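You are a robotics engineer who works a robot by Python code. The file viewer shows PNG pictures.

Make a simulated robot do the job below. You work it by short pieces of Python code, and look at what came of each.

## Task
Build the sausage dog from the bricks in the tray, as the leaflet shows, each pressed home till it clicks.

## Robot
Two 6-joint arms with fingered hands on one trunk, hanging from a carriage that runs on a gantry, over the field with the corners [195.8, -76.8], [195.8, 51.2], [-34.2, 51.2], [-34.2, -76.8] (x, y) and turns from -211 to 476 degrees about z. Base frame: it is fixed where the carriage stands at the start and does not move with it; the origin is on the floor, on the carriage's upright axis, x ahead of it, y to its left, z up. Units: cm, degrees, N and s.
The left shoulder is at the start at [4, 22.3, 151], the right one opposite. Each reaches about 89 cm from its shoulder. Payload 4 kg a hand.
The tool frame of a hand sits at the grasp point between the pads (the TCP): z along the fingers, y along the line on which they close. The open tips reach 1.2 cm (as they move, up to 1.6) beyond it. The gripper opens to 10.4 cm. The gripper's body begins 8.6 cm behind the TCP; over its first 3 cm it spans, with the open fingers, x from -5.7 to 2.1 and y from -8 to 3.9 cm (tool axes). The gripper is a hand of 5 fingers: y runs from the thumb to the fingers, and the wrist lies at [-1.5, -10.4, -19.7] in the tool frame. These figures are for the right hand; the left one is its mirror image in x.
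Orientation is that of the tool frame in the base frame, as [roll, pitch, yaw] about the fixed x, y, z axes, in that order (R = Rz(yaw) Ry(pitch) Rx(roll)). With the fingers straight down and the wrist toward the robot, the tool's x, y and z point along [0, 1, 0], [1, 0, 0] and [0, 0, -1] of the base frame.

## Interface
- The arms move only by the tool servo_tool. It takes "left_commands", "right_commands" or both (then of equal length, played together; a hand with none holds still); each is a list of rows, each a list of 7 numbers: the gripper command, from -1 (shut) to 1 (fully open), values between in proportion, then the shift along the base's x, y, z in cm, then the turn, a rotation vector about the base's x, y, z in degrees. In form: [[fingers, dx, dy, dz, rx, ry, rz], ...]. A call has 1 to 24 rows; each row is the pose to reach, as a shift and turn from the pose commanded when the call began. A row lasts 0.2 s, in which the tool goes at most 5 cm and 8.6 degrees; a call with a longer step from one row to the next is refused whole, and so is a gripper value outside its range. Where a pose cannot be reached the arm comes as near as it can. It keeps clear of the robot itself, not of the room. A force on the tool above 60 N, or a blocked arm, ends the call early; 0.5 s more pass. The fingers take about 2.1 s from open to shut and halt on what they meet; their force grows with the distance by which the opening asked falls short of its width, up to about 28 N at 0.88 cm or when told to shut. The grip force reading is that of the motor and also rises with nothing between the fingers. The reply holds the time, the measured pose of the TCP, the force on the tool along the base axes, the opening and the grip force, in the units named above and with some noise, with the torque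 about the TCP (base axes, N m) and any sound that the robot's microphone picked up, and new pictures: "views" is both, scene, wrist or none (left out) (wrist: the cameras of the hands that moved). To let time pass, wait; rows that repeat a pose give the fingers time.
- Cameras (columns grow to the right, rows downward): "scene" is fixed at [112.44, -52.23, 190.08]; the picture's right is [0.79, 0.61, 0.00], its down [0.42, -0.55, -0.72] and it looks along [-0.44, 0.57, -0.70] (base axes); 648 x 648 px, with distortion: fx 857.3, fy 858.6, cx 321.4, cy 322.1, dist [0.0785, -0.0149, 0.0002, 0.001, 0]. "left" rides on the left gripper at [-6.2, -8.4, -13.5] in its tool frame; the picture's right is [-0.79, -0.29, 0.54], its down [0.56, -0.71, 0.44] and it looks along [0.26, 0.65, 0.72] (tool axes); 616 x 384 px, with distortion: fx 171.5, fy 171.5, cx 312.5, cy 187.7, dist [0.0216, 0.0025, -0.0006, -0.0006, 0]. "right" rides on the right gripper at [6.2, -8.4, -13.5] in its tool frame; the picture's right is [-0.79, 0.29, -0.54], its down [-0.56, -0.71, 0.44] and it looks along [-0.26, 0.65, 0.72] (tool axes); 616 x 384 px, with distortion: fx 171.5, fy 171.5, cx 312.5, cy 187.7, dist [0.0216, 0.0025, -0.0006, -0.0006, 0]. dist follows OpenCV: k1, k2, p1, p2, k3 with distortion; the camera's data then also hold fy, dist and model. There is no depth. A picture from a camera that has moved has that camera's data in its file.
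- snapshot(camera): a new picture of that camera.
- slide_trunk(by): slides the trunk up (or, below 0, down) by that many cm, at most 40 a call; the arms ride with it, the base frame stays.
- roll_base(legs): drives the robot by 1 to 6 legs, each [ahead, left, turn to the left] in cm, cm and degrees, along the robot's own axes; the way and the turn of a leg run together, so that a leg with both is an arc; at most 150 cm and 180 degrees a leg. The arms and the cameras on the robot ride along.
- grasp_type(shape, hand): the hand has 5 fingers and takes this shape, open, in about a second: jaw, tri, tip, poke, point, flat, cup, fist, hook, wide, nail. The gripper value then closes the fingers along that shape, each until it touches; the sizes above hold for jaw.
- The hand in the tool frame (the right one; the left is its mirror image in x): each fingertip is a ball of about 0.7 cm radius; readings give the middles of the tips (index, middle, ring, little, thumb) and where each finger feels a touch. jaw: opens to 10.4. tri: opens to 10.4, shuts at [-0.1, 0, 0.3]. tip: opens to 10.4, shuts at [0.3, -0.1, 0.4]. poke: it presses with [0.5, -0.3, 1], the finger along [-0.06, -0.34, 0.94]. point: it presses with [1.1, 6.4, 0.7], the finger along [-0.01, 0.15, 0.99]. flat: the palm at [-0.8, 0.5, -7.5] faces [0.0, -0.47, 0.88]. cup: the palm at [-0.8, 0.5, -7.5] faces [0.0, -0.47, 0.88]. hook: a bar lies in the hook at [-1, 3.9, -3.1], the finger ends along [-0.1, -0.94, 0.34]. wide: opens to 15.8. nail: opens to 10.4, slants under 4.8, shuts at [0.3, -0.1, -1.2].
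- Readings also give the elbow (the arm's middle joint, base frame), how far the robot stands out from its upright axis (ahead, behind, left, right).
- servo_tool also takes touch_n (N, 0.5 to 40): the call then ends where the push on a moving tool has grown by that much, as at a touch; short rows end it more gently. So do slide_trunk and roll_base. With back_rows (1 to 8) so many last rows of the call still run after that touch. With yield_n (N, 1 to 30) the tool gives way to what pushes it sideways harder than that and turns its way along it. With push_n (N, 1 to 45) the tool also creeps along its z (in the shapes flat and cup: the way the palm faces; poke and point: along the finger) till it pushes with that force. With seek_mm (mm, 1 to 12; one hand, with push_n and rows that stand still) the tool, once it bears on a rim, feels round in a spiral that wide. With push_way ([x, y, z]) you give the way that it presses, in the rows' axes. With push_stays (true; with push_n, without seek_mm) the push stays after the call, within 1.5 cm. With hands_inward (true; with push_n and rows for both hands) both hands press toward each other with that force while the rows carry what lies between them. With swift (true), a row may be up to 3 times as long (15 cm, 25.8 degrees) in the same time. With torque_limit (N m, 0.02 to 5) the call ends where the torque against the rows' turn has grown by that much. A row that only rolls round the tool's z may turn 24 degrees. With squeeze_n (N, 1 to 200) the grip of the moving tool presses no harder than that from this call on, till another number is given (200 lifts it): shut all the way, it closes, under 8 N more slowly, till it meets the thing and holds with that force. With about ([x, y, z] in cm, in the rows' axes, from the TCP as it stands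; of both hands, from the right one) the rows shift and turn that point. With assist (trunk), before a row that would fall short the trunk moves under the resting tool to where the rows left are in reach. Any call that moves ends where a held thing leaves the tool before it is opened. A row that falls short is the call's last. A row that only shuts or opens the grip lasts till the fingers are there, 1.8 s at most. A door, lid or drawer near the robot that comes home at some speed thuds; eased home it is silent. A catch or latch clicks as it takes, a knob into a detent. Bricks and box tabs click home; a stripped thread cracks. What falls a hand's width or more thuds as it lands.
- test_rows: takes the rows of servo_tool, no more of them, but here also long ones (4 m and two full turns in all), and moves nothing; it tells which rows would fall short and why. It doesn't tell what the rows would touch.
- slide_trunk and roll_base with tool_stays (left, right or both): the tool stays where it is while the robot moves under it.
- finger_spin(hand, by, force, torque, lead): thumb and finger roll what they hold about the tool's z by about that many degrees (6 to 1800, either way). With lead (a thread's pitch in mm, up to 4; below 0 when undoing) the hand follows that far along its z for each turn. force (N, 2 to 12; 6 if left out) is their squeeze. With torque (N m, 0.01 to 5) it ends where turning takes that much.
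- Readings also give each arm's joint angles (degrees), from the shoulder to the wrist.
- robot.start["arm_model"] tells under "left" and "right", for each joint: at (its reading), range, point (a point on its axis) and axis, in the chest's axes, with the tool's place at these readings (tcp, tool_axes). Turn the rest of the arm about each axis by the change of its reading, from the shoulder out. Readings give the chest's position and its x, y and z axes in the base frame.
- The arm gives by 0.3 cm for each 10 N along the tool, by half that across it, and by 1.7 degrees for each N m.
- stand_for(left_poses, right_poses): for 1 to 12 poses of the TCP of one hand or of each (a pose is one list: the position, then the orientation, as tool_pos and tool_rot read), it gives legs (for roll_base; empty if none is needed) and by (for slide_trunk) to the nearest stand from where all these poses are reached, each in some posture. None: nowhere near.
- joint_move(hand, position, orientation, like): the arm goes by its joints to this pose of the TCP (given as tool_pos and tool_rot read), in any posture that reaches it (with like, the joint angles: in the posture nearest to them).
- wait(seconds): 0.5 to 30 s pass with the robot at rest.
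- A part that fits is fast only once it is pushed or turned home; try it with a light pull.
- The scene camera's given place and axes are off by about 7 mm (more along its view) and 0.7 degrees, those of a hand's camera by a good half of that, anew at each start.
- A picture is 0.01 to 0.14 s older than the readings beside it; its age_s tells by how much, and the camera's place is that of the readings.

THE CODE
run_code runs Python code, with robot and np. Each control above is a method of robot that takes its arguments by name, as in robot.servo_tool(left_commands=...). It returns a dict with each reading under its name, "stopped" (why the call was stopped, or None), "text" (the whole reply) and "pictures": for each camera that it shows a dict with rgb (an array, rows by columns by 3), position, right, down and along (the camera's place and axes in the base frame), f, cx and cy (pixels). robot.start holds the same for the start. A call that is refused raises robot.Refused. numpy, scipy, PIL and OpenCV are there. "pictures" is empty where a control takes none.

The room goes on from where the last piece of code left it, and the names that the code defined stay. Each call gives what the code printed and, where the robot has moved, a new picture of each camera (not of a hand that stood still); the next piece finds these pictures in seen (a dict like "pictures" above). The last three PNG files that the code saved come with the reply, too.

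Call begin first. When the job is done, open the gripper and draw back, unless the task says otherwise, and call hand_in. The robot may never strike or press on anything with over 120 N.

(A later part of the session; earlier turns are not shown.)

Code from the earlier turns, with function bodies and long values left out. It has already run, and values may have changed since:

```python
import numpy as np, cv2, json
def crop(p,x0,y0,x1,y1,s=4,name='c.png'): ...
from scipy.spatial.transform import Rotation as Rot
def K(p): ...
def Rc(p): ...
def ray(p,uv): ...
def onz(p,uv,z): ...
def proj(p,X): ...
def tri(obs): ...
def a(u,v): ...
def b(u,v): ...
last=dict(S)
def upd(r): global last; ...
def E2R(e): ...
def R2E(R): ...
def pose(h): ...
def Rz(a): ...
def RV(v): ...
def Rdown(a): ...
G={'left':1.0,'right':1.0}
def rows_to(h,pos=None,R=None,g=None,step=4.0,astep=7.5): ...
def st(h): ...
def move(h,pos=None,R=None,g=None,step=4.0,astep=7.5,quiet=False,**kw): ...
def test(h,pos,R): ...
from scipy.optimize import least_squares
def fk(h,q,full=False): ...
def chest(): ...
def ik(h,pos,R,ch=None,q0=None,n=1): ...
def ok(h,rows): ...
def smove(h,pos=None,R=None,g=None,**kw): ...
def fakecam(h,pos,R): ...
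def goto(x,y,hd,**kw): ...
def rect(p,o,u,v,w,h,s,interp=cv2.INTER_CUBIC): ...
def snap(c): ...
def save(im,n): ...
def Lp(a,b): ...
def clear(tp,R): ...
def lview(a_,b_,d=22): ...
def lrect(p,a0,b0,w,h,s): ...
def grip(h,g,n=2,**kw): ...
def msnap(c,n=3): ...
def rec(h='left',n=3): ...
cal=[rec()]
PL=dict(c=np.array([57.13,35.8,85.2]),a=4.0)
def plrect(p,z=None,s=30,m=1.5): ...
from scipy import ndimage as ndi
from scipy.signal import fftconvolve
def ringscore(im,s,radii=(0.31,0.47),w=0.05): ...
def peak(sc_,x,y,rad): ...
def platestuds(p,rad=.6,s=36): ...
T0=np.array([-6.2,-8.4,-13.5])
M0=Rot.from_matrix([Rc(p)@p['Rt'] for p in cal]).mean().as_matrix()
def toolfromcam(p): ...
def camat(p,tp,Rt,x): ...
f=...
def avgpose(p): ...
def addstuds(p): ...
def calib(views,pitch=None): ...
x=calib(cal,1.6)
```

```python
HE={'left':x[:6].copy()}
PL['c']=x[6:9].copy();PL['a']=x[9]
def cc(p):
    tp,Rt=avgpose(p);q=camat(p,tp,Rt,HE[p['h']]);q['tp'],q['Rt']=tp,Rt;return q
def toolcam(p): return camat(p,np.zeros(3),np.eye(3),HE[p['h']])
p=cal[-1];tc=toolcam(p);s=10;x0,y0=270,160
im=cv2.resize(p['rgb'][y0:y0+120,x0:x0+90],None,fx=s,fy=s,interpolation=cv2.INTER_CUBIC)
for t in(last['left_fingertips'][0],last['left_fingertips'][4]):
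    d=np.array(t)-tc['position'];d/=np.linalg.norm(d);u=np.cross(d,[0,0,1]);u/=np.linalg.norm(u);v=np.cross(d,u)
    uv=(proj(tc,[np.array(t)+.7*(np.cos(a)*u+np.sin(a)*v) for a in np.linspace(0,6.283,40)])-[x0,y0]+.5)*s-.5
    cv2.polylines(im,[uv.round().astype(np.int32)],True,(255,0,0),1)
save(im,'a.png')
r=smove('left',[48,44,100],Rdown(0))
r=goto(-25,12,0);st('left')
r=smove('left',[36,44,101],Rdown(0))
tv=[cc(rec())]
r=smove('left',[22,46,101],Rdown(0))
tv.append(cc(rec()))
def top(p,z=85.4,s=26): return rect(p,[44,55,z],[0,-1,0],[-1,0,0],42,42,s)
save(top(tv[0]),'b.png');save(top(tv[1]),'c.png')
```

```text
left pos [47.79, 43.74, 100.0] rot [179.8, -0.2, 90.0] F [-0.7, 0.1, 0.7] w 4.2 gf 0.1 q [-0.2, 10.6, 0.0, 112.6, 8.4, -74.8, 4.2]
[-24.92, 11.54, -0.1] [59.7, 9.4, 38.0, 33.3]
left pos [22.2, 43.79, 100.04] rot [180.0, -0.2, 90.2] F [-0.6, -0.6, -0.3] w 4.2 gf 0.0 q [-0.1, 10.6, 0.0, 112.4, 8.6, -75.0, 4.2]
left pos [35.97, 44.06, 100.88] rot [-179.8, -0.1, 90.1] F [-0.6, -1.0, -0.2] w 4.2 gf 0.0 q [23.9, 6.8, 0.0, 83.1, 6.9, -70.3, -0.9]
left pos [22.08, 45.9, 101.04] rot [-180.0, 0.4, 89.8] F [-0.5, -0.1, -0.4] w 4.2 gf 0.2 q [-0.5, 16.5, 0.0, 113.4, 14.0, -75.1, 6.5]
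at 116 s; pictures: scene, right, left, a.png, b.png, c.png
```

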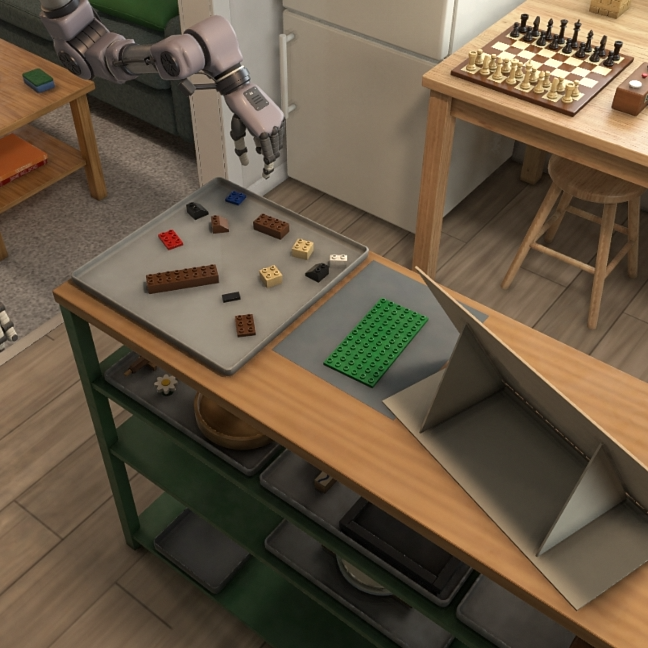

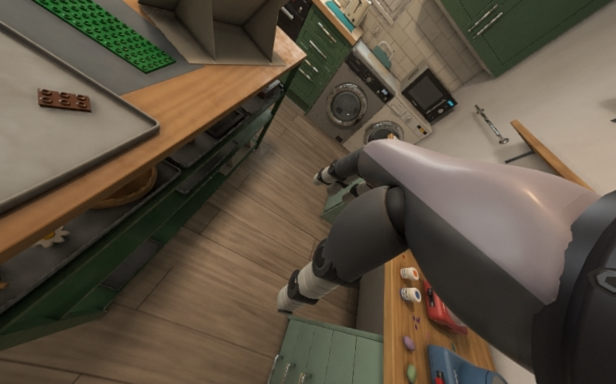

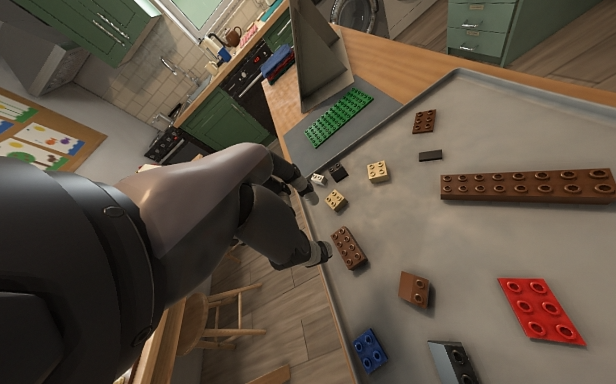

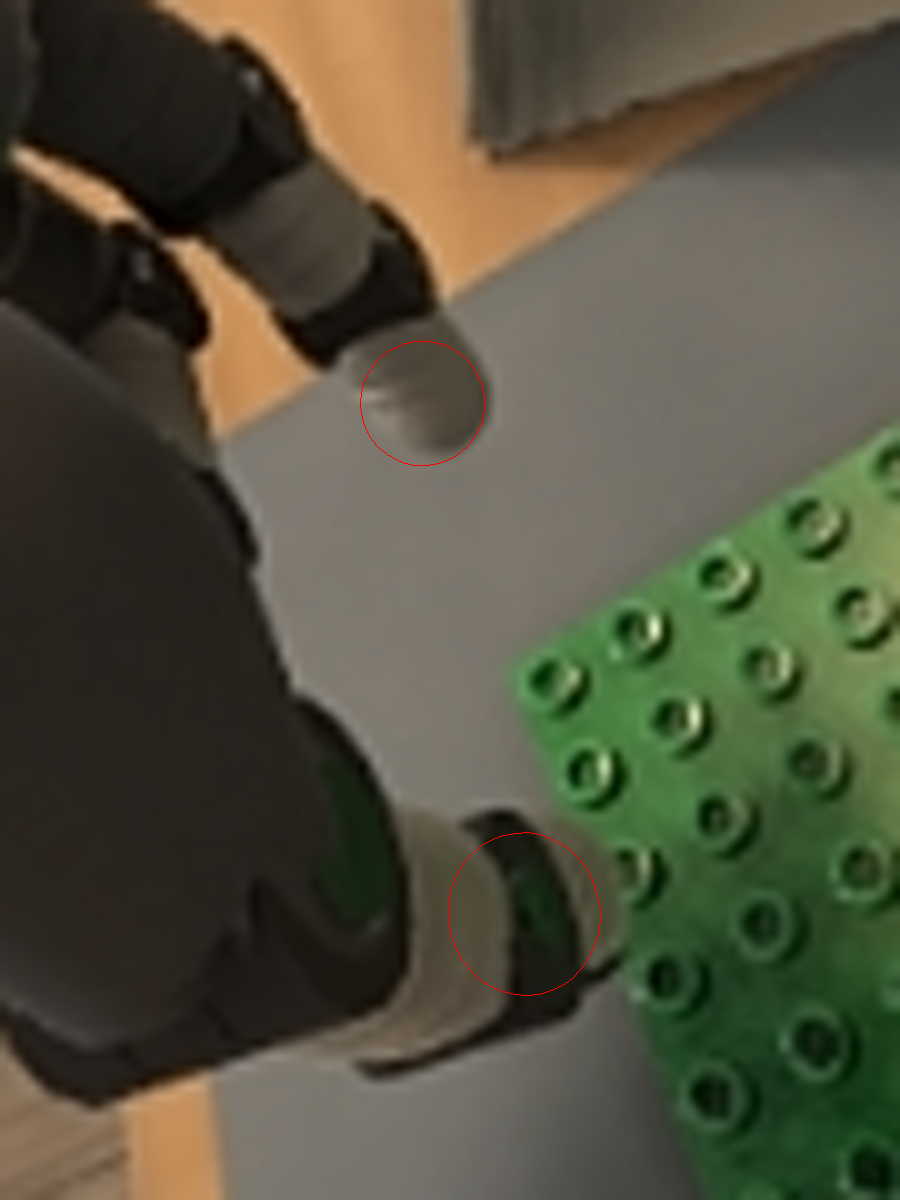

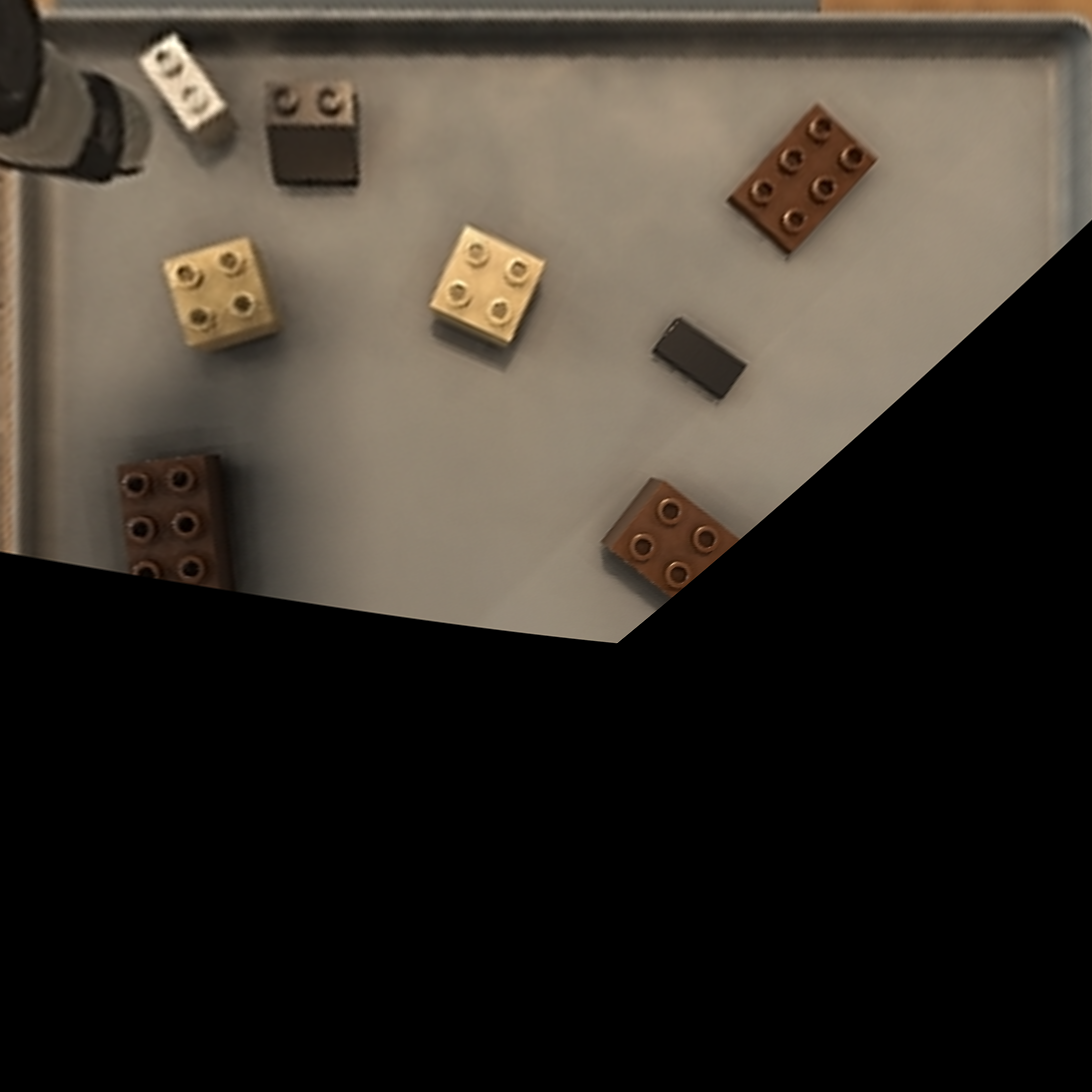

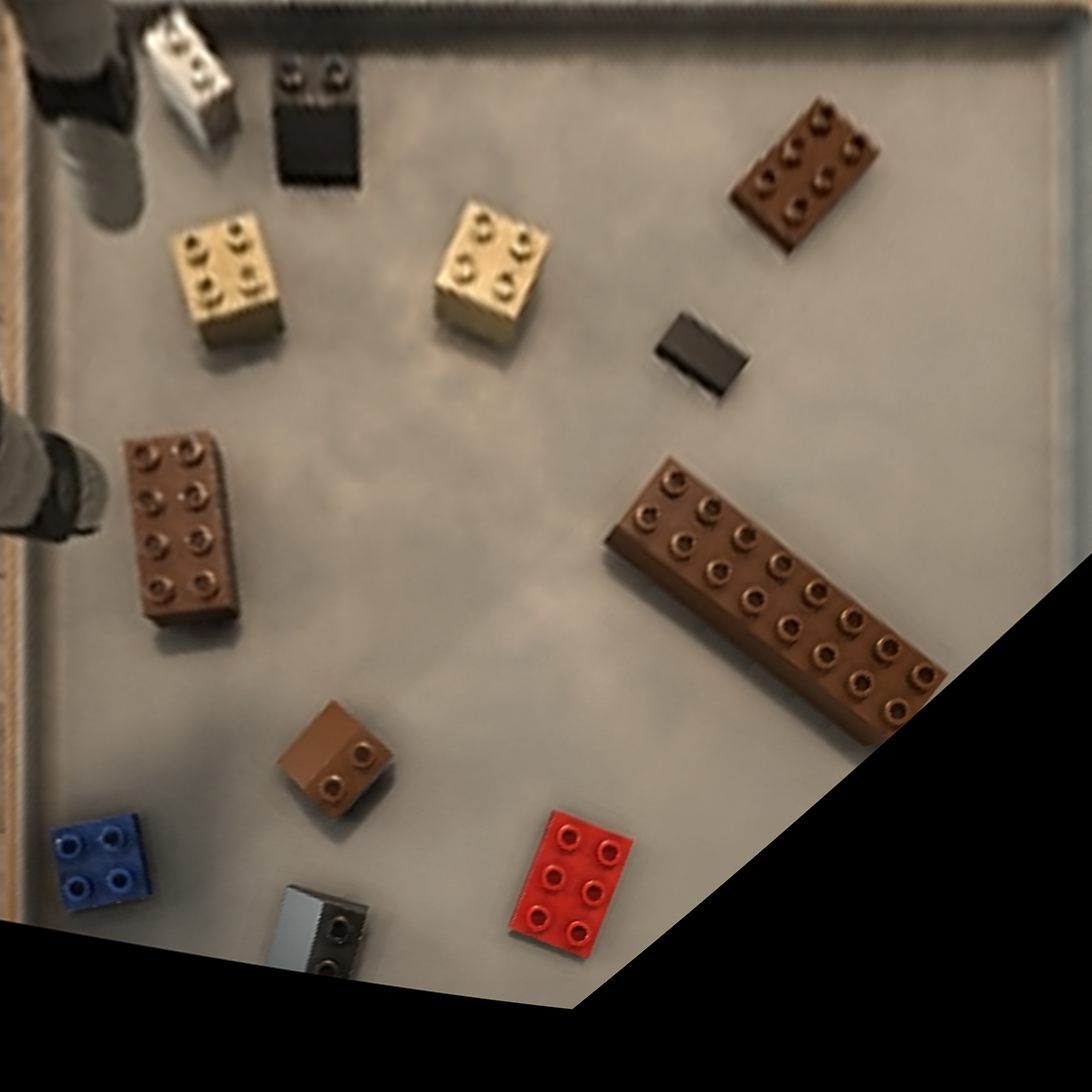

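```python
from scipy.spatial import ConvexHull
BH,PH,SH,GAP=1.92,0.64,0.34,0.015
class Br:
    def __init__(s,name,nx,ny,h,kind='box',pos=(0,0,0),a=0):
        s.name,s.nx,s.ny,s.h,s.kind=name,nx,ny,h,kind;s.pos=np.array(pos,float);s.R=Rz(a);s.build()
    def build(s):
        X,Y,h=s.nx*.8-GAP,s.ny*.8-GAP,s.h
        prof=[(-X,0),(X,0),(X,h),(-X,h)] if s.kind!='slope' else [(-X,0),(X,0),(X,.34),(0,h),(-X,h)]
        n=len(prof);s.V=np.array([(x,-Y,z) for x,z in prof]+[(x,Y,z) for x,z in prof])
        s.F=[list(range(n)),list(range(n,2*n))]+[[i,(i+1)%n,n+(i+1)%n,n+i] for i in range(n)]
        s.N=[];c=s.V.mean(0);E={}
        for k,f in enumerate(s.F):
            nn=np.cross(s.V[f[1]]-s.V[f[0]],s.V[f[2]]-s.V[f[1]]);nn/=np.linalg.norm(nn);nn*=np.sign(nn@(s.V[f[0]]-c));s.N.append(np.r_[nn,nn@s.V[f[0]]])
            for i in range(len(f)): E.setdefault(tuple(sorted((f[i],f[(i+1)%len(f)]))),[]).append(k)
        s.N=np.array(s.N);s.E=E
        s.studs=np.array([[(i-(s.nx-1)/2)*1.6,(j-(s.ny-1)/2)*1.6,h] for i in range(s.nx) for j in range(s.ny) if s.kind=='box' or (s.kind=='slope' and i==0)]).reshape(-1,3)
    def W(s,X): return np.atleast_2d(X)@s.R.T+s.pos
    def hits(s,o,X):
        o=s.R.T@(o-s.pos);D=(X-s.pos)@s.R-o
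        num=(s.N[:,3]-.03)-s.N[:,:3]@o;den=D@s.N[:,:3].T
        t=num/np.where(np.abs(den)<1e-9,1e-9,den)
        return np.where(den<0,t,-9).max(1)<np.minimum(np.where(den>=0,t,9).min(1),1)
    def yaw(s): return np.degrees(np.arctan2(s.R[1,0],s.R[0,0]))
    def copy(s):
        b=Br(s.name,s.nx,s.ny,s.h,s.kind,s.pos);b.R=s.R.copy();return b
    def __repr__(s): return f'{s.name} {s.pos.round(2).tolist()} {R2E(s.R).round(1).tolist()}'
def caphit(o,X,a,b,r):
    D=X-o;Ld=np.linalg.norm(D,axis=1);D=D/Ld[:,None];out=np.zeros(len(X),bool)
    for t in np.linspace(0,1,12):
        c=a+(b-a)*t-o;pr=np.minimum(D@c,Ld);out|=np.linalg.norm(D*pr[:,None]-c,axis=1)<r
    return out
def visible(p,X,others):
    v=np.ones(len(X),bool)
    for b in others: v&=~b.hits(p['position'],X)
    for a_,b_,r in p.get('caps',[]): v&=~caphit(p['position'],X,a_,b_,r)
    uv=proj(p,X);H,W_=p['rgb'].shape[:2]
    c=(X-p['position'])@Rc(p).T
    return v&(uv[:,0]>5)&(uv[:,0]<W_-6)&(uv[:,1]>5)&(uv[:,1]<H-6)&(c[:,2]>1)&(np.hypot(c[:,0],c[:,1])<2.6*c[:,2])
def edgepts(b,p,others,ds=.3,m=.2):
    o=b.R.T@(p['position']-b.pos);fr=(b.N[:,:3]@o-b.N[:,3])>0;Pp=[];T=[];ID=[]
    for k,((i,j),fs) in enumerate(b.E.items()):
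        if not fr[fs].any(): continue
        d=b.V[j]-b.V[i];l=np.linalg.norm(d);d=d/l
        for t in (np.linspace(m,l-m,max(2,int(l/ds))) if l>2*m else [l/2]): Pp.append(b.V[i]+d*t);T.append(d);ID.append(k)
    Pp,T,ID=np.array(Pp),np.array(T),np.array(ID);v=visible(p,b.W(Pp),others)
    for c in b.studs:
        if len(b.studs)<20: v&=~caphit(o,Pp,c+[0,0,.05],c+[0,0,.1],.48)
    return Pp[v],T[v],ID[v]
def grads(p):
    if 'g' not in p:
        g=p['rgb'].astype(float)**.7
        p['g']=[ndi.spline_filter(ndi.gaussian_filter(g[...,c],.6),3) for c in range(3)]
    return p['g']
def findedges(p,b,Pp,T,rng):
    uv=proj(p,b.W(Pp));t=proj(p,b.W(Pp+T*.05))-uv;t/=np.linalg.norm(t,axis=1)[:,None];n=np.c_[-t[:,1],t[:,0]]
    ks=np.arange(-rng-.25,rng+.26,.25);pr=0
    for a_ in(-1,0,1):
        Q=uv[:,None]+n[:,None]*ks[None,:,None]+t[:,None]*a_
        pr=pr+np.stack([ndi.map_coordinates(g,[Q[...,1],Q[...,0]],order=3,prefilter=False,mode='nearest') for g in grads(p)],-1)/3
    d=np.linalg.norm(np.diff(pr,axis=1),axis=2)*4;km=(ks[1:]+ks[:-1])/2
    ismax=np.zeros_like(d,bool);ismax[:,1:-1]=(d[:,1:-1]>=d[:,:-2])&(d[:,1:-1]>d[:,2:])
    sc_=np.where(ismax,d*np.exp(-km**2/2/(rng*.8)**2),0);i=np.clip(sc_.argmax(1),1,len(km)-2);r=np.arange(len(i))
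    den=d[r,i-1]-2*d[r,i]+d[r,i+1];off=km[i]+.25*np.clip(.5*(d[r,i-1]-d[r,i+1])/np.where(np.abs(den)<1e-9,-1,den),-1,1)
    w=np.clip((d[r,i]-.6)/3,0,1)*(sc_.max(1)>0)
    return uv+n*off[:,None],n,w
def findstuds(p,b,others,rad=.3,s=30):
    if not len(b.studs): return np.zeros((0,3)),np.zeros((0,2))
    z=b.h+SEFF;lx,ly=b.nx*.8+.8,b.ny*.8+.8;o=b.W([-lx,-ly,z])[0];u,v=b.R[:,0],b.R[:,1]
    sc_=ringscore(rect(p,o,u,v,2*lx,2*ly,s),s);A=[];B_=[]
    for c in b.studs:
        c=c+[0,0,SEFF]
        if not visible(p,b.W(c+np.array([[.5,0,0],[-.5,0,0],[0,.5,0],[0,-.5,0],[0,0,0]])),others).all(): continue
        k=peak(sc_,(c[0]+lx)*s-.5,(c[1]+ly)*s-.5,int(rad*s))
        if k is None: continue
        A.append(c);B_.append(proj(p,o+u*(k[0]+.5)/s+v*(k[1]+.5)/s)[0])
    return np.array(A).reshape(-1,3),np.array(B_).reshape(-1,2)
SEFF=.2
def fit(bs,views,others=(),sp=(1,1,.05),sr=(.05,.05,10),rngs=(4,3,2,1.5,1.2),ws=1.5,prior=None,verbose=True):
    bs=bs if isinstance(bs,list) else [bs];b0=bs[0];pp,pR=(b0.pos.copy(),b0.R.copy()) if prior is None else prior
    for rng in rngs:
        ob=[]
        for p in views:
            for b in bs:
                oth=[o for o in list(others)+bs if o is not b]
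                Pp,T,ID=edgepts(b,p,oth)
                if len(Pp):
                    q,n,w=findedges(p,b,Pp,T,rng);ob.append((p,b.W(Pp),q,n,w*p.get('wt',1)))
                if ws:
                    A,B_=findstuds(p,b,oth,.35 if rng>1.6 else .25)
                    for n in([1,0],[0,1]):
                        if len(A): ob.append((p,b.W(A),B_,np.tile(n,(len(A),1)),np.full(len(A),ws*p.get('wt',1))))
        c=b0.pos.copy()
        def f(x):
            R=RV(x[3:]);e=[((proj(p,(X-c)@R.T+c+x[:3])-q)*n).sum(1) for p,X,q,n,w in ob]
            e=np.concatenate(e);w=np.concatenate([o[4] for o in ob]);f.e=e;f.w=w;k=max(.4,rng*.25)
            return np.r_[w*np.sign(e)*k*np.sqrt(np.log1p((e/k)**2))/.6,(c+x[:3]-pp)/np.array(sp),Rot.from_matrix(R@b0.R@pR.T).as_rotvec(degrees=True)/np.array(sr)]
        s_=least_squares(f,np.zeros(6));x=s_.x;f(x);R=RV(x[3:])
        for b in bs: b.pos=R@(b.pos-c)+c+x[:3];b.R=R@b.R
    sd=np.sqrt(np.diag(np.linalg.inv(s_.jac.T@s_.jac)))
    if verbose: print(b0,'n',int((f.w>.3).sum()),'med',np.median(np.abs(f.e[f.w>.3])).round(2),'sd',sd.round(2).tolist())
    return sd
def overlay(p,bs,box=None,s=None,size=600,col=(0,255,255),others=(),m=14,draw=True):
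    bs=bs if isinstance(bs,list) else [bs]
    if box is None:
        uv=proj(p,np.vstack([b.W(b.V) for b in bs]));c=(uv.min(0)+uv.max(0))/2;h=int((uv.max(0)-uv.min(0)).max()/2+m);box=(int(c[0])-h,int(c[1])-h,2*h)
    x0,y0,w=box;s=size/w
    M=np.array([[1/s,0,x0+.5/s-.5],[0,1/s,y0+.5/s-.5]])
    im=cv2.warpAffine(p['rgb'],M,(size,size),flags=cv2.INTER_CUBIC|cv2.WARP_INVERSE_MAP)
    im=(255*(im/255.)**.75).astype(np.uint8)
    if not draw: return im
    def dots(X):
        for u in (proj(p,X)-[x0,y0]+.5)*s-.5: cv2.circle(im,(int(round(u[0])),int(round(u[1]))),1,col,-1)
    for b in bs:
        oth=[o for o in list(others)+bs if o is not b]
        Pp,T,ID=edgepts(b,p,oth,.15,.02)
        if len(Pp): dots(b.W(Pp))
        for c in b.studs:
            X=b.W(c+np.array([[.47*np.cos(a),.47*np.sin(a),SH] for a in np.linspace(0,6.283,14)]));X=X[visible(p,X,oth)]
            if len(X): dots(X)
    return im
def sheet(ims,n,name):
    ims=list(ims)
    while len(ims)%n: ims.append(ims[0]*0)
    save(np.vstack([np.hstack(ims[i:i+n]) for i in range(0,len(ims),n)]),name)
TZ=85.45
B={b.name:b for b in [Br('tanA',2,2,BH,'box',(32.3,36.4,TZ),68),Br('tanB',2,2,BH,'box',(32.5,46,TZ),14.4),Br('white',2,1,BH,'box',(40.1,47.5,TZ),35.6),
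 Br('ear1',2,2,BH,'slope',(38.4,42.8,TZ),181),Br('top',3,2,PH,'box',(36.9,24.1,TZ),-42.5),Br('tile',2,1,PH,'tile',(30.1,28.2,TZ),56),
 Br('head',4,2,BH,'box',(22.8,47.7,TZ),6),Br('body',8,2,BH,'box',(20.7,25.7,TZ),52),Br('tail',2,2,BH,'slope',(14.8,42.1,TZ),48),
 Br('blue',2,2,PH,'box',(10.9,51,TZ),11),Br('red',3,2,PH,'box',(10.1,33,TZ),-20.4),Br('ear2',2,2,BH,'slope',(8,42.8,TZ),75)]}
for b in B.values(): fit(b,tv,sp=(1,1,.5))
sheet([overlay(tv[1],b,size=320) for b in B.values()],4,'a.png')
```

```text
tanA [32.73, 36.3, 85.26] [0.0, -0.0, 66.3] n 147 med 0.18 sd [0.02, 0.01, 0.06, 0.05, 0.05, 0.53]
tanB [32.41, 45.98, 85.46] [0.0, 0.0, 16.9] n 145 med 0.15 sd [0.02, 0.02, 0.06, 0.05, 0.05, 0.59]
white [39.91, 47.27, 85.41] [-0.0, 0.0, 35.6] n 112 med 0.15 sd [0.06, 0.03, 0.09, 0.05, 0.05, 0.87]
ear1 [38.39, 42.73, 85.37] [-0.0, 0.0, -179.4] n 167 med 0.25 sd [0.04, 0.02, 0.08, 0.05, 0.05, 0.7]
top [37.06, 24.19, 85.2] [-0.0, 0.0, -42.7] n 184 med 0.23 sd [0.03, 0.03, 0.05, 0.05, 0.05, 0.27]
tile [30.2, 28.18, 85.32] [0.0, -0.0, 54.4] n 95 med 0.26 sd [0.02, 0.03, 0.06, 0.05, 0.05, 0.8]
head [23.18, 47.62, 85.56] [-0.0, 0.0, 7.0] n 179 med 0.23 sd [0.01, 0.02, 0.05, 0.05, 0.05, 0.29]
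body [20.46, 25.87, 85.41] [0.0, 0.0, 52.1] n 233 med 0.24 sd [0.01, 0.02, 0.03, 0.05, 0.05, 0.11]
tail [14.78, 42.06, 85.43] [0.0, -0.0, 47.8] n 75 med 0.22 sd [0.02, 0.02, 0.2, 0.05, 0.05, 0.72]
blue [10.83, 51.01, 85.24] [-0.0, 0.0, 11.3] n 62 med 0.13 sd [0.02, 0.07, 0.18, 0.05, 0.05, 0.6]
red [10.02, 33.1, 85.25] [0.0, 0.0, -21.0] n 79 med 0.22 sd [0.01, 0.02, 0.1, 0.05, 0.05, 0.27]
ear2 [8.02, 42.76, 85.28] [-0.0, -0.0, 74.8] n 62 med 0.11 sd [0.03, 0.02, 0.23, 0.05, 0.05, 0.58]
at 116 s; pictures: a.png
```

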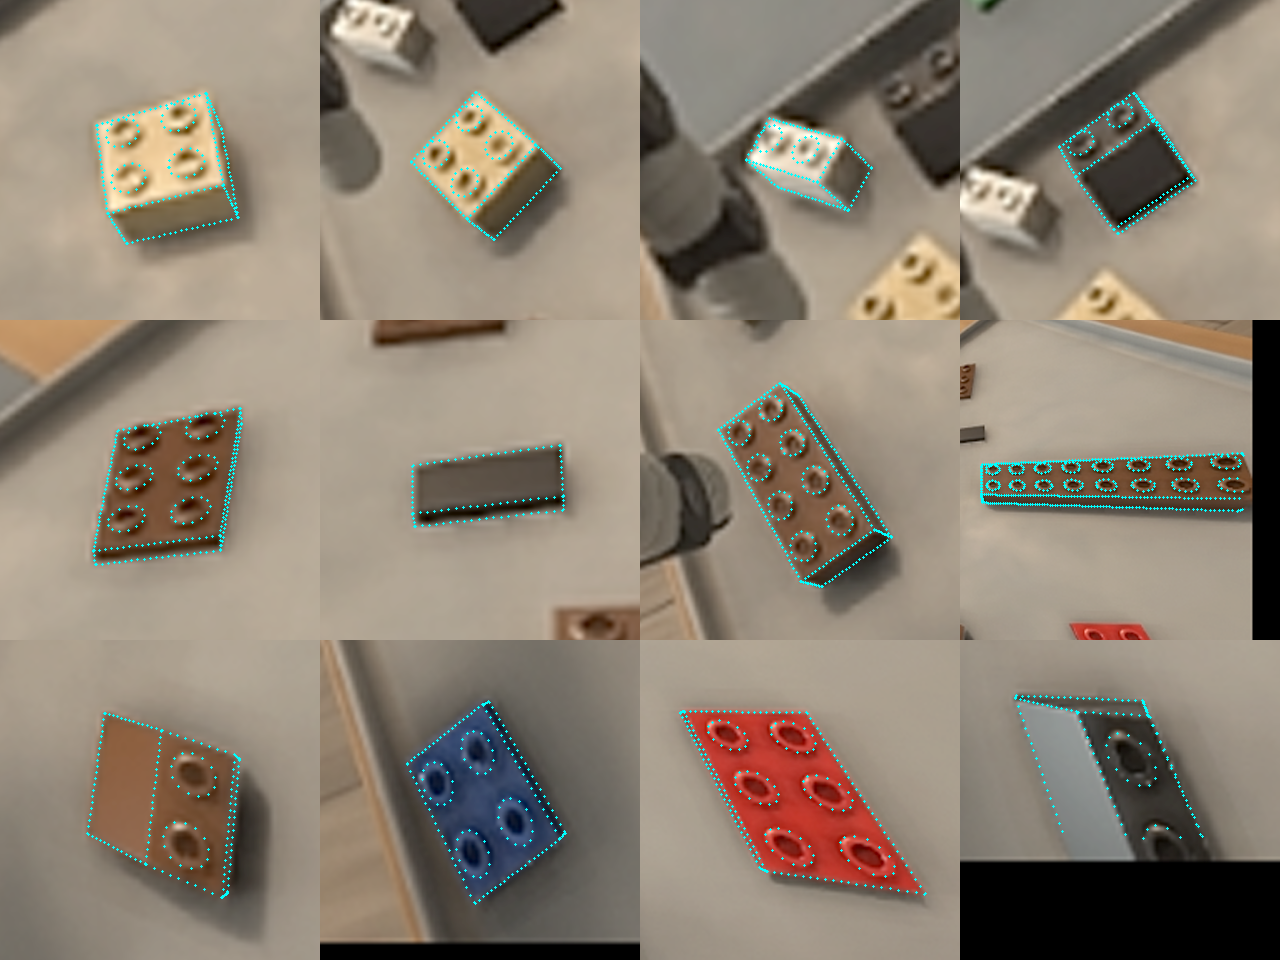

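```python
cv_=[cc(p) for p in cal]
def handcaps(p,ft=None):
    ft=np.array(last['left_fingertips'] if ft is None else ft);W=lambda v:p['tp']+p['Rt']@np.array(v)
    i,t=ft[0],ft[4]
    return [(W(i),W(i+[-.1,.6,-2.2]),.95),(W(i+[-.1,.6,-2.2]),W([-1,4.5,-7]),1.2),(W(t),W(t+[0,-.5,-2.5]),1.15),(W(t+[0,-.5,-2.5]),W([0,-3.5,-6.5]),1.5),(W([1,-2,-6]),W([1,2,-6]),2.6)]
for p in cv_: p['caps']=handcaps(p)
for h in(.32,.48,.64):
    base=Br('base',12,6,h,'box',PL['c']-[0,0,h+.2],PL['a']+90)
    fit(base,[cv_[i] for i in(0,1,2,3,4,6,9,10,11,14,15,20)],sp=(1,1,.5),rngs=(3,2,1.2),ws=0);print(h,base.pos[2]+h)
p=cv_[2]
sheet([overlay(cv_[2],base,box=(535,130,70)),overlay(cv_[2],base,box=(325,225,70)),overlay(cv_[6],base,box=(305,260,70)),overlay(cv_[6],base,box=(305,260,70),draw=False)],2,'a.png')
```

```text
base [57.02, 35.56, 84.87] [-0.0, 0.0, 94.6] n 2582 med 0.55 sd [0.0, 0.01, 0.01, 0.05, 0.05, 0.02]
0.32 85.18550785483438
base [57.04, 35.56, 84.7] [-0.0, 0.0, 94.7] n 2525 med 0.52 sd [0.0, 0.01, 0.01, 0.05, 0.05, 0.03]
0.48 85.18112975481888
base [57.05, 35.54, 84.47] [-0.1, 0.0, 94.7] n 2494 med 0.46 sd [0.0, 0.01, 0.01, 0.05, 0.05, 0.03]
0.64 85.10537696715666
at 116 s; pictures: a.png
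```

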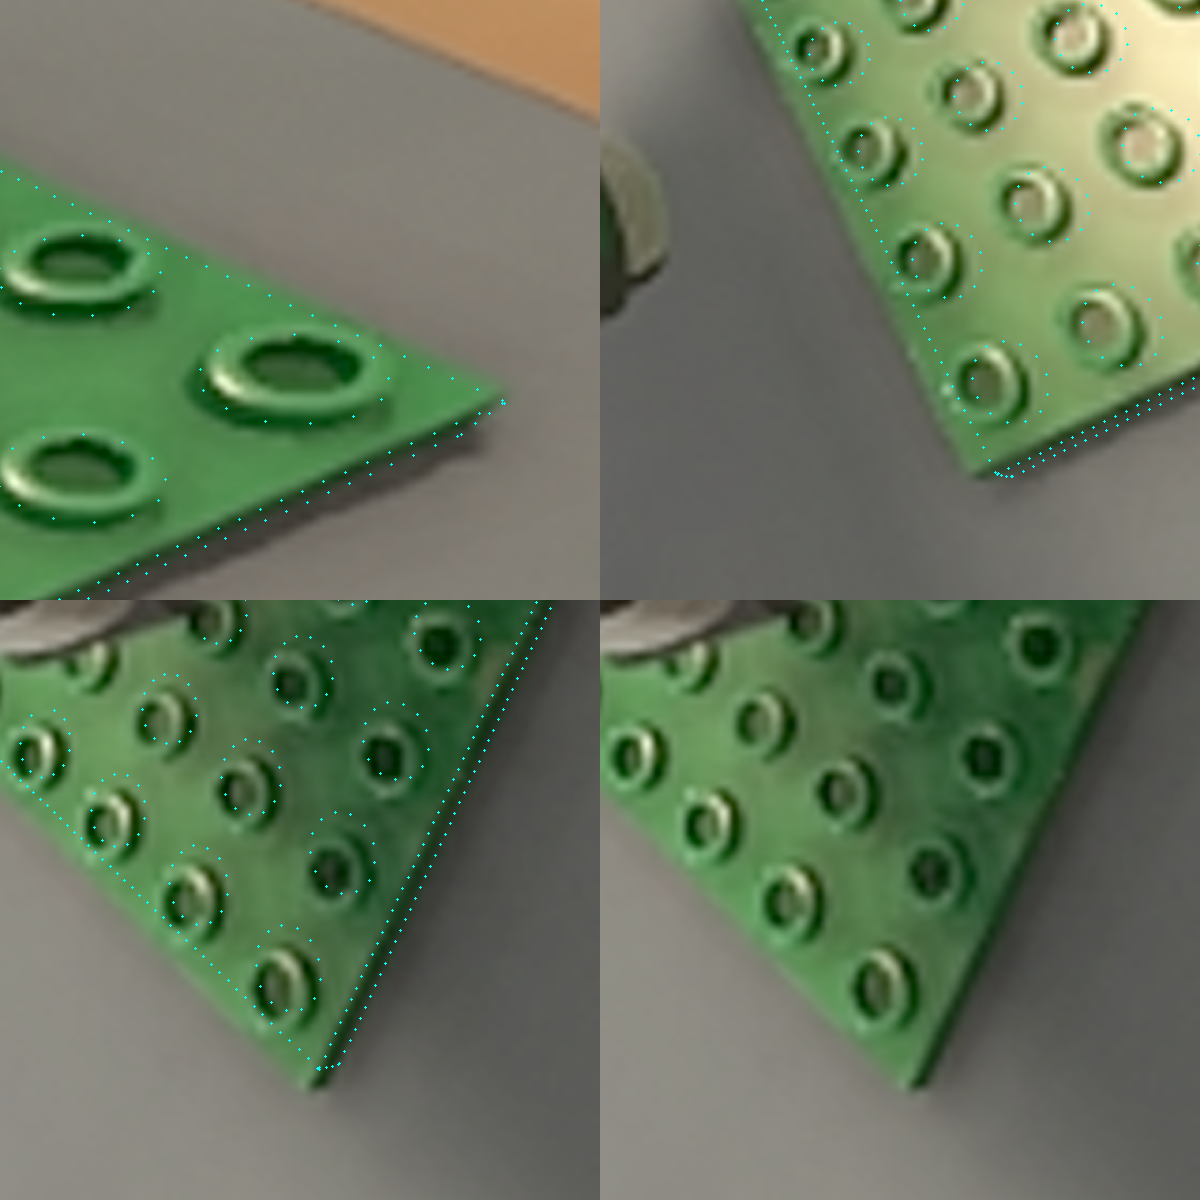

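```python
def grads(p,b=None):
    key='gc' if (b is not None and b.name=='base') else 'g'
    if key not in p:
        if key=='g': g=p['rgb'].astype(float)**.7
        else:
            a_=p['rgb'].astype(float);g=(np.clip(a_[...,1]-a_[...,2],0,None)**.7*1.5)[...,None]
        p[key]=[ndi.spline_filter(ndi.gaussian_filter(g[...,c],.6),3) for c in range(g.shape[2])]
    return p[key]
def findedges(p,b,Pp,T,rng):
    uv=proj(p,b.W(Pp));t=proj(p,b.W(Pp+T*.05))-uv;t/=np.linalg.norm(t,axis=1)[:,None];n=np.c_[-t[:,1],t[:,0]]
    ks=np.arange(-rng-.25,rng+.26,.25);pr=0
    for a_ in(-1,0,1):
        Q=uv[:,None]+n[:,None]*ks[None,:,None]+t[:,None]*a_
        pr=pr+np.stack([ndi.map_coordinates(g,[Q[...,1],Q[...,0]],order=3,prefilter=False,mode='nearest') for g in grads(p,b)],-1)/3
    d=np.linalg.norm(np.diff(pr,axis=1),axis=2)*4;km=(ks[1:]+ks[:-1])/2
    ismax=np.zeros_like(d,bool);ismax[:,1:-1]=(d[:,1:-1]>=d[:,:-2])&(d[:,1:-1]>d[:,2:])
    sc_=np.where(ismax,d*np.exp(-km**2/2/(rng*.8)**2),0);i=np.clip(sc_.argmax(1),1,len(km)-2);r=np.arange(len(i))
    den=d[r,i-1]-2*d[r,i]+d[r,i+1];off=km[i]+.25*np.clip(.5*(d[r,i-1]-d[r,i+1])/np.where(np.abs(den)<1e-9,-1,den),-1,1)
    w=np.clip((d[r,i]-.6)/3,0,1)*(sc_.max(1)>0)
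    if b.name=='base': w=w*(Pp[:,2]>.1)*.7
    return uv+n*off[:,None],n,w
vs=[cv_[i] for i in(0,1,2,3,4,6,9,10,11,14,15,20)]
for ws in(0,1.5):
    base=Br('base',12,6,.64,'box',PL['c']-[0,0,.64+.2],PL['a']+90)
    fit(base,vs,sp=(1,1,.5),rngs=(3,2,1.2),ws=ws)
sheet([overlay(cv_[2],base,box=(535,130,70)),overlay(cv_[2],base,box=(325,225,70)),overlay(cv_[6],base,box=(305,260,70)),overlay(cv_[0],base,box=(390,110,70))],2,'a.png')
```

```text
base [56.92, 35.71, 84.91] [-0.0, -0.0, 94.5] n 1901 med 0.35 sd [0.01, 0.01, 0.01, 0.05, 0.05, 0.04]
base [56.91, 35.72, 84.89] [-0.0, -0.0, 94.5] n 3515 med 0.38 sd [0.0, 0.0, 0.01, 0.04, 0.04, 0.02]
at 116 s; pictures: a.png
```

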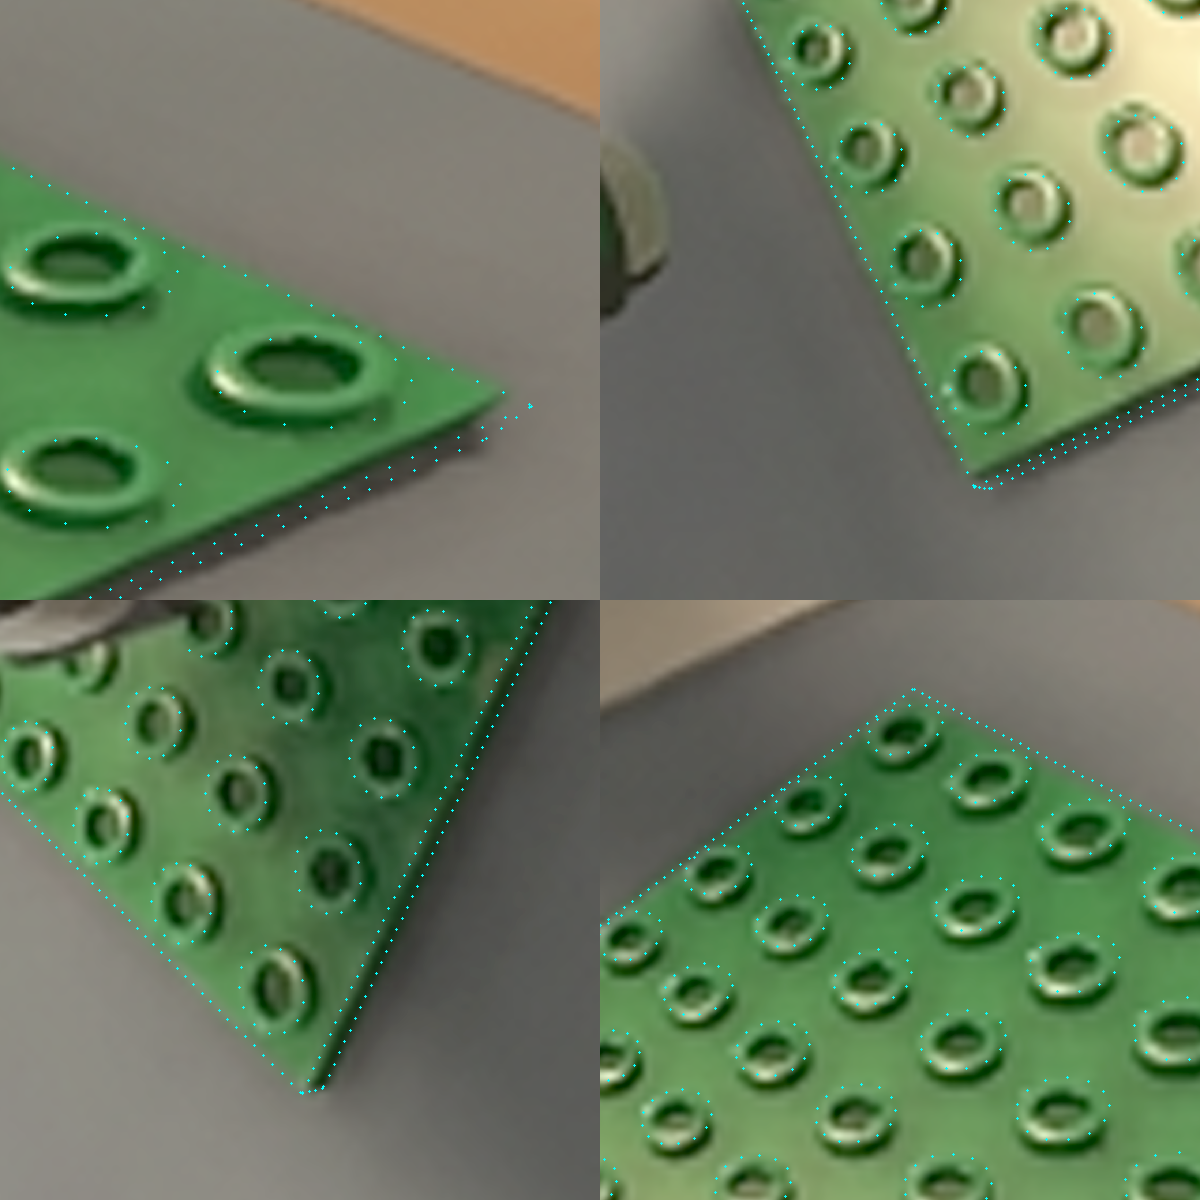

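```python
r=goto(-5,10,0);r=upd(robot.slide_trunk(by=-3));st('left');st('right')
FT={}
for shp in('tip','nail','tri'):
    r=upd(robot.grasp_type(shape=shp,hand='left'));FT[shp]=[]
    for g in(0.1,-0.1,-0.3,-0.4,-0.55,-0.7):
        grip('left',g,1);FT[shp].append((g,last['left_gripper_width'],last['left_fingertips']));print(shp,g,last['left_gripper_width'],[last['left_fingertips'][i] for i in(0,1,4)])
print(last['left_fingertips'])
```

```text
[-5.33, 10.09, 0.1] [59.7, 9.4, 40.1, 33.3]
left pos [42.19, 43.76, 98.13] rot [179.8, 0.3, 89.6] F [0.5, 0.6, -0.1] w 4.2 gf 0.1 q [-0.4, 16.4, 0.0, 113.5, 14.0, -75.2, 6.5]
right pos [46.94, -17.15, 108.18] rot [179.9, 0.2, 90.2] F [0.3, 0.2, 0.3] w 10.37 gf 0.1 q [16.7, 0.0, 0.0, 115.5, -0.1, -95.3, -0.3]
tip 0.1 5.76 [[-0.84, 3.52, 0.55], [0.97, -0.4, -4.7], [0.02, -3.67, 0.36]]
tip -0.1 4.62 [[-0.81, 2.88, 0.27], [0.97, -0.4, -4.7], [-0.07, -3.12, 0.29]]
tip -0.3 3.32 [[-0.79, 2.41, 0.43], [0.97, -0.4, -4.7], [0.02, -2.44, 0.32]]
tip -0.4 3.08 [[-0.72, 2.16, 0.36], [0.97, -0.4, -4.7], [-0.04, -2.3, 0.33]]
tip -0.55 2.38 [[-0.69, 1.67, 0.4], [0.97, -0.4, -4.7], [0.05, -1.81, 0.19]]
tip -0.7 1.6 [[-0.72, 1.44, 0.41], [1.04, -0.46, -4.81], [0.07, -1.55, 0.3]]
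nail 0.1 5.71 [[-0.91, 3.35, -0.56], [1.09, -0.39, -4.69], [-0.04, -3.55, -0.69]]
nail -0.1 4.33 [[-0.87, 2.89, -1.15], [1.09, -0.39, -4.69], [-0.11, -3.13, -1.28]]
nail -0.3 3.58 [[-0.77, 2.34, -1.23], [1.02, -0.37, -4.83], [-0.07, -2.44, -1.33]]
nail -0.4 3.1 [[-0.81, 2.06, -1.16], [0.98, -0.4, -4.7], [-0.07, -2.18, -1.36]]
nail -0.55 2.18 [[-0.8, 1.83, -1.23], [0.98, -0.4, -4.7], [-0.04, -1.88, -1.23]]
nail -0.7 1.52 [[-0.76, 1.31, -1.33], [0.98, -0.4, -4.7], [-0.15, -1.61, -1.3]]
tri 0.1 5.69 [[-0.89, 3.48, 0.38], [0.91, 3.53, 0.36], [0.0, -3.65, 0.29]]
tri -0.1 4.57 [[-0.83, 3.01, 0.45], [1.01, 3.14, 0.44], [0.0, -3.09, 0.32]]
tri -0.3 3.37 [[-0.82, 2.53, 0.39], [0.94, 2.48, 0.46], [0.02, -2.64, 0.25]]
tri -0.4 3.01 [[-0.76, 2.34, 0.41], [1.08, 2.28, 0.4], [0.01, -2.28, 0.3]]
tri -0.55 2.32 [[-0.69, 1.85, 0.42], [1.03, 1.91, 0.41], [0.0, -1.84, 0.26]]
tri -0.7 1.53 [[-0.64, 1.31, 0.31], [0.99, 1.43, 0.41], [-0.08, -1.33, 0.23]]
[[-0.64, 1.31, 0.31], [0.99, 1.43, 0.41], [2.67, -0.71, -5.57], [4.11, -0.98, -6.19], [-0.08, -1.33, 0.23]]
at 142 s; pictures: scene, right, left
```

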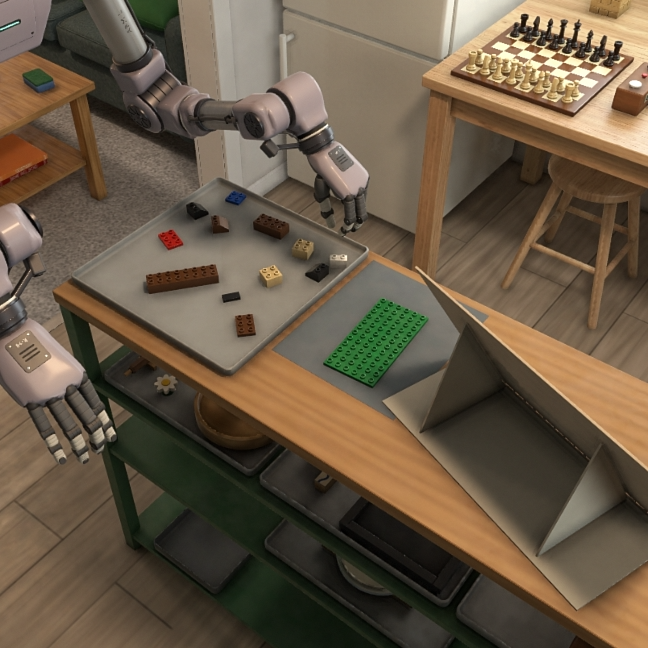

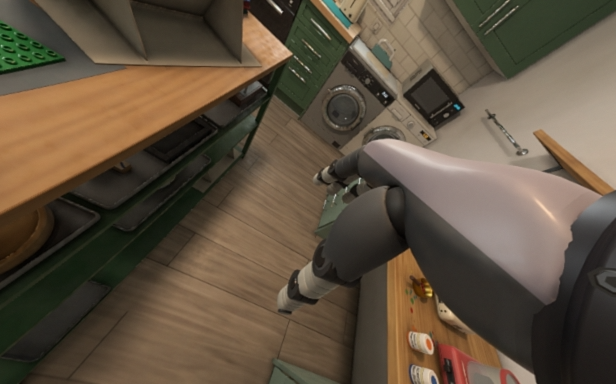

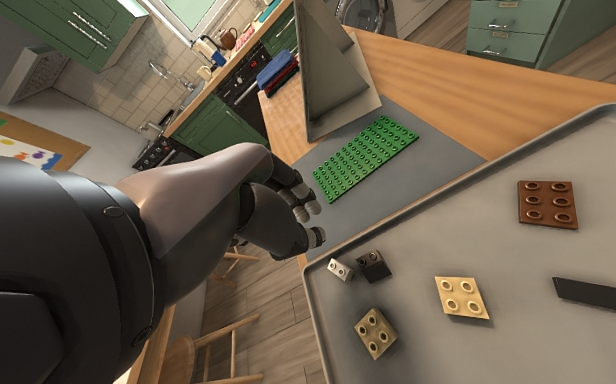

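```python
def handcaps(p,ft=None):
    ft=np.array(last['left_fingertips'] if ft is None else ft);W=lambda v:p['tp']+p['Rt']@np.array(v)
    t=ft[4];c=[(W(t),W(t+[0,-.6,-2.5]),1.0),(W(t+[0,-.6,-2.5]),W([0,-3.5,-6.5]),1.45),(W([1,-2,-6]),W([1,2,-6]),2.6)]
    for i in ft[:2]:
        if i[2]>-2.5: c+=[(W(i),W(i+[-.1,.8,-2.2]),.8),(W(i+[-.1,.8,-2.2]),W([i[0],4.5,-7]),1.2)]
    return c
def look(n=3):
    p=cc(rec('left',n));p['caps']=handcaps(p);p['ft']=last['left_fingertips'];return p
def shift(h,d,rv=(0,0,0),n=None,g=None,step=1.0,quiet=False,hold=0,**kw):
    d=np.array(d,float);rv=np.array(rv,float)
    n=n or int(max(1,np.ceil(np.linalg.norm(d)/step),np.ceil(np.linalg.norm(rv)/5)))
    if g is not None: G[h]=g
    rows=[[float(G[h])]+list(map(float,d*i/n))+list(map(float,rv*i/n)) for i in range(1,n+1)]
    r=upd(robot.servo_tool(**{h+'_commands':rows+[rows[-1]]*hold},**kw))
    if not quiet: st(h)
    return r
def corr(p,pos,R,**kw):
    return shift('left',np.array(pos)-p['tp'],Rot.from_matrix(R@p['Rt'].T).as_rotvec(degrees=True),**kw)
def extra(r):
    skip=('left_tool','right_','left_joint','left_elbow','trunk','robot x','stands','chest','left_shape','t:','left_fingertips')
    print(' | '.join(l for l in r['text'].split('\n') if not l.startswith(skip)))
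TZ=85.35
def gpose(b,a,hz,ox=0.1):
    R=Rdown(a);return np.r_[b.pos[:2],TZ+hz]-R[:,0]*ox,R
b=B['tanA'];a_=b.yaw()-90
grip('left',-0.05,1)
pos,R=gpose(b,a_,1.6)
r=smove('left',pos+[0,0,6],R)
p1=look();fit(b,[p1]+tv,sp=(1,1,.1))
r=corr(p1,gpose(b,b.yaw()-90,4.2)[0],Rdown(b.yaw()-90))
p2=look();fit(b,[p1,p2],sp=(1,1,.1))
sheet([overlay(p1,b),overlay(p2,b)],2,'a.png')
```

```text
left pos [32.37, 36.04, 92.8] rot [180.0, 0.0, 66.0] F [-0.3, -0.7, -0.1] w 4.83 gf 0.1 q [-16.4, 9.3, 0.0, 122.8, 21.0, -70.9, -19.1]
tanA [32.73, 36.3, 85.35] [0.0, -0.0, 66.2] n 212 med 0.18 sd [0.02, 0.01, 0.04, 0.05, 0.05, 0.4]
left pos [32.92, 36.28, 89.54] rot [180.0, 0.1, 66.1] F [0.6, -0.4, -0.6] w 4.83 gf 0.0 q [-15.8, 8.7, 0.0, 116.8, 21.5, -66.0, -21.5]
tanA [32.77, 36.3, 85.3] [0.0, -0.0, 65.9] n 127 med 0.09 sd [0.04, 0.01, 0.07, 0.05, 0.05, 0.43]
at 147 s; pictures: scene, left, a.png
```

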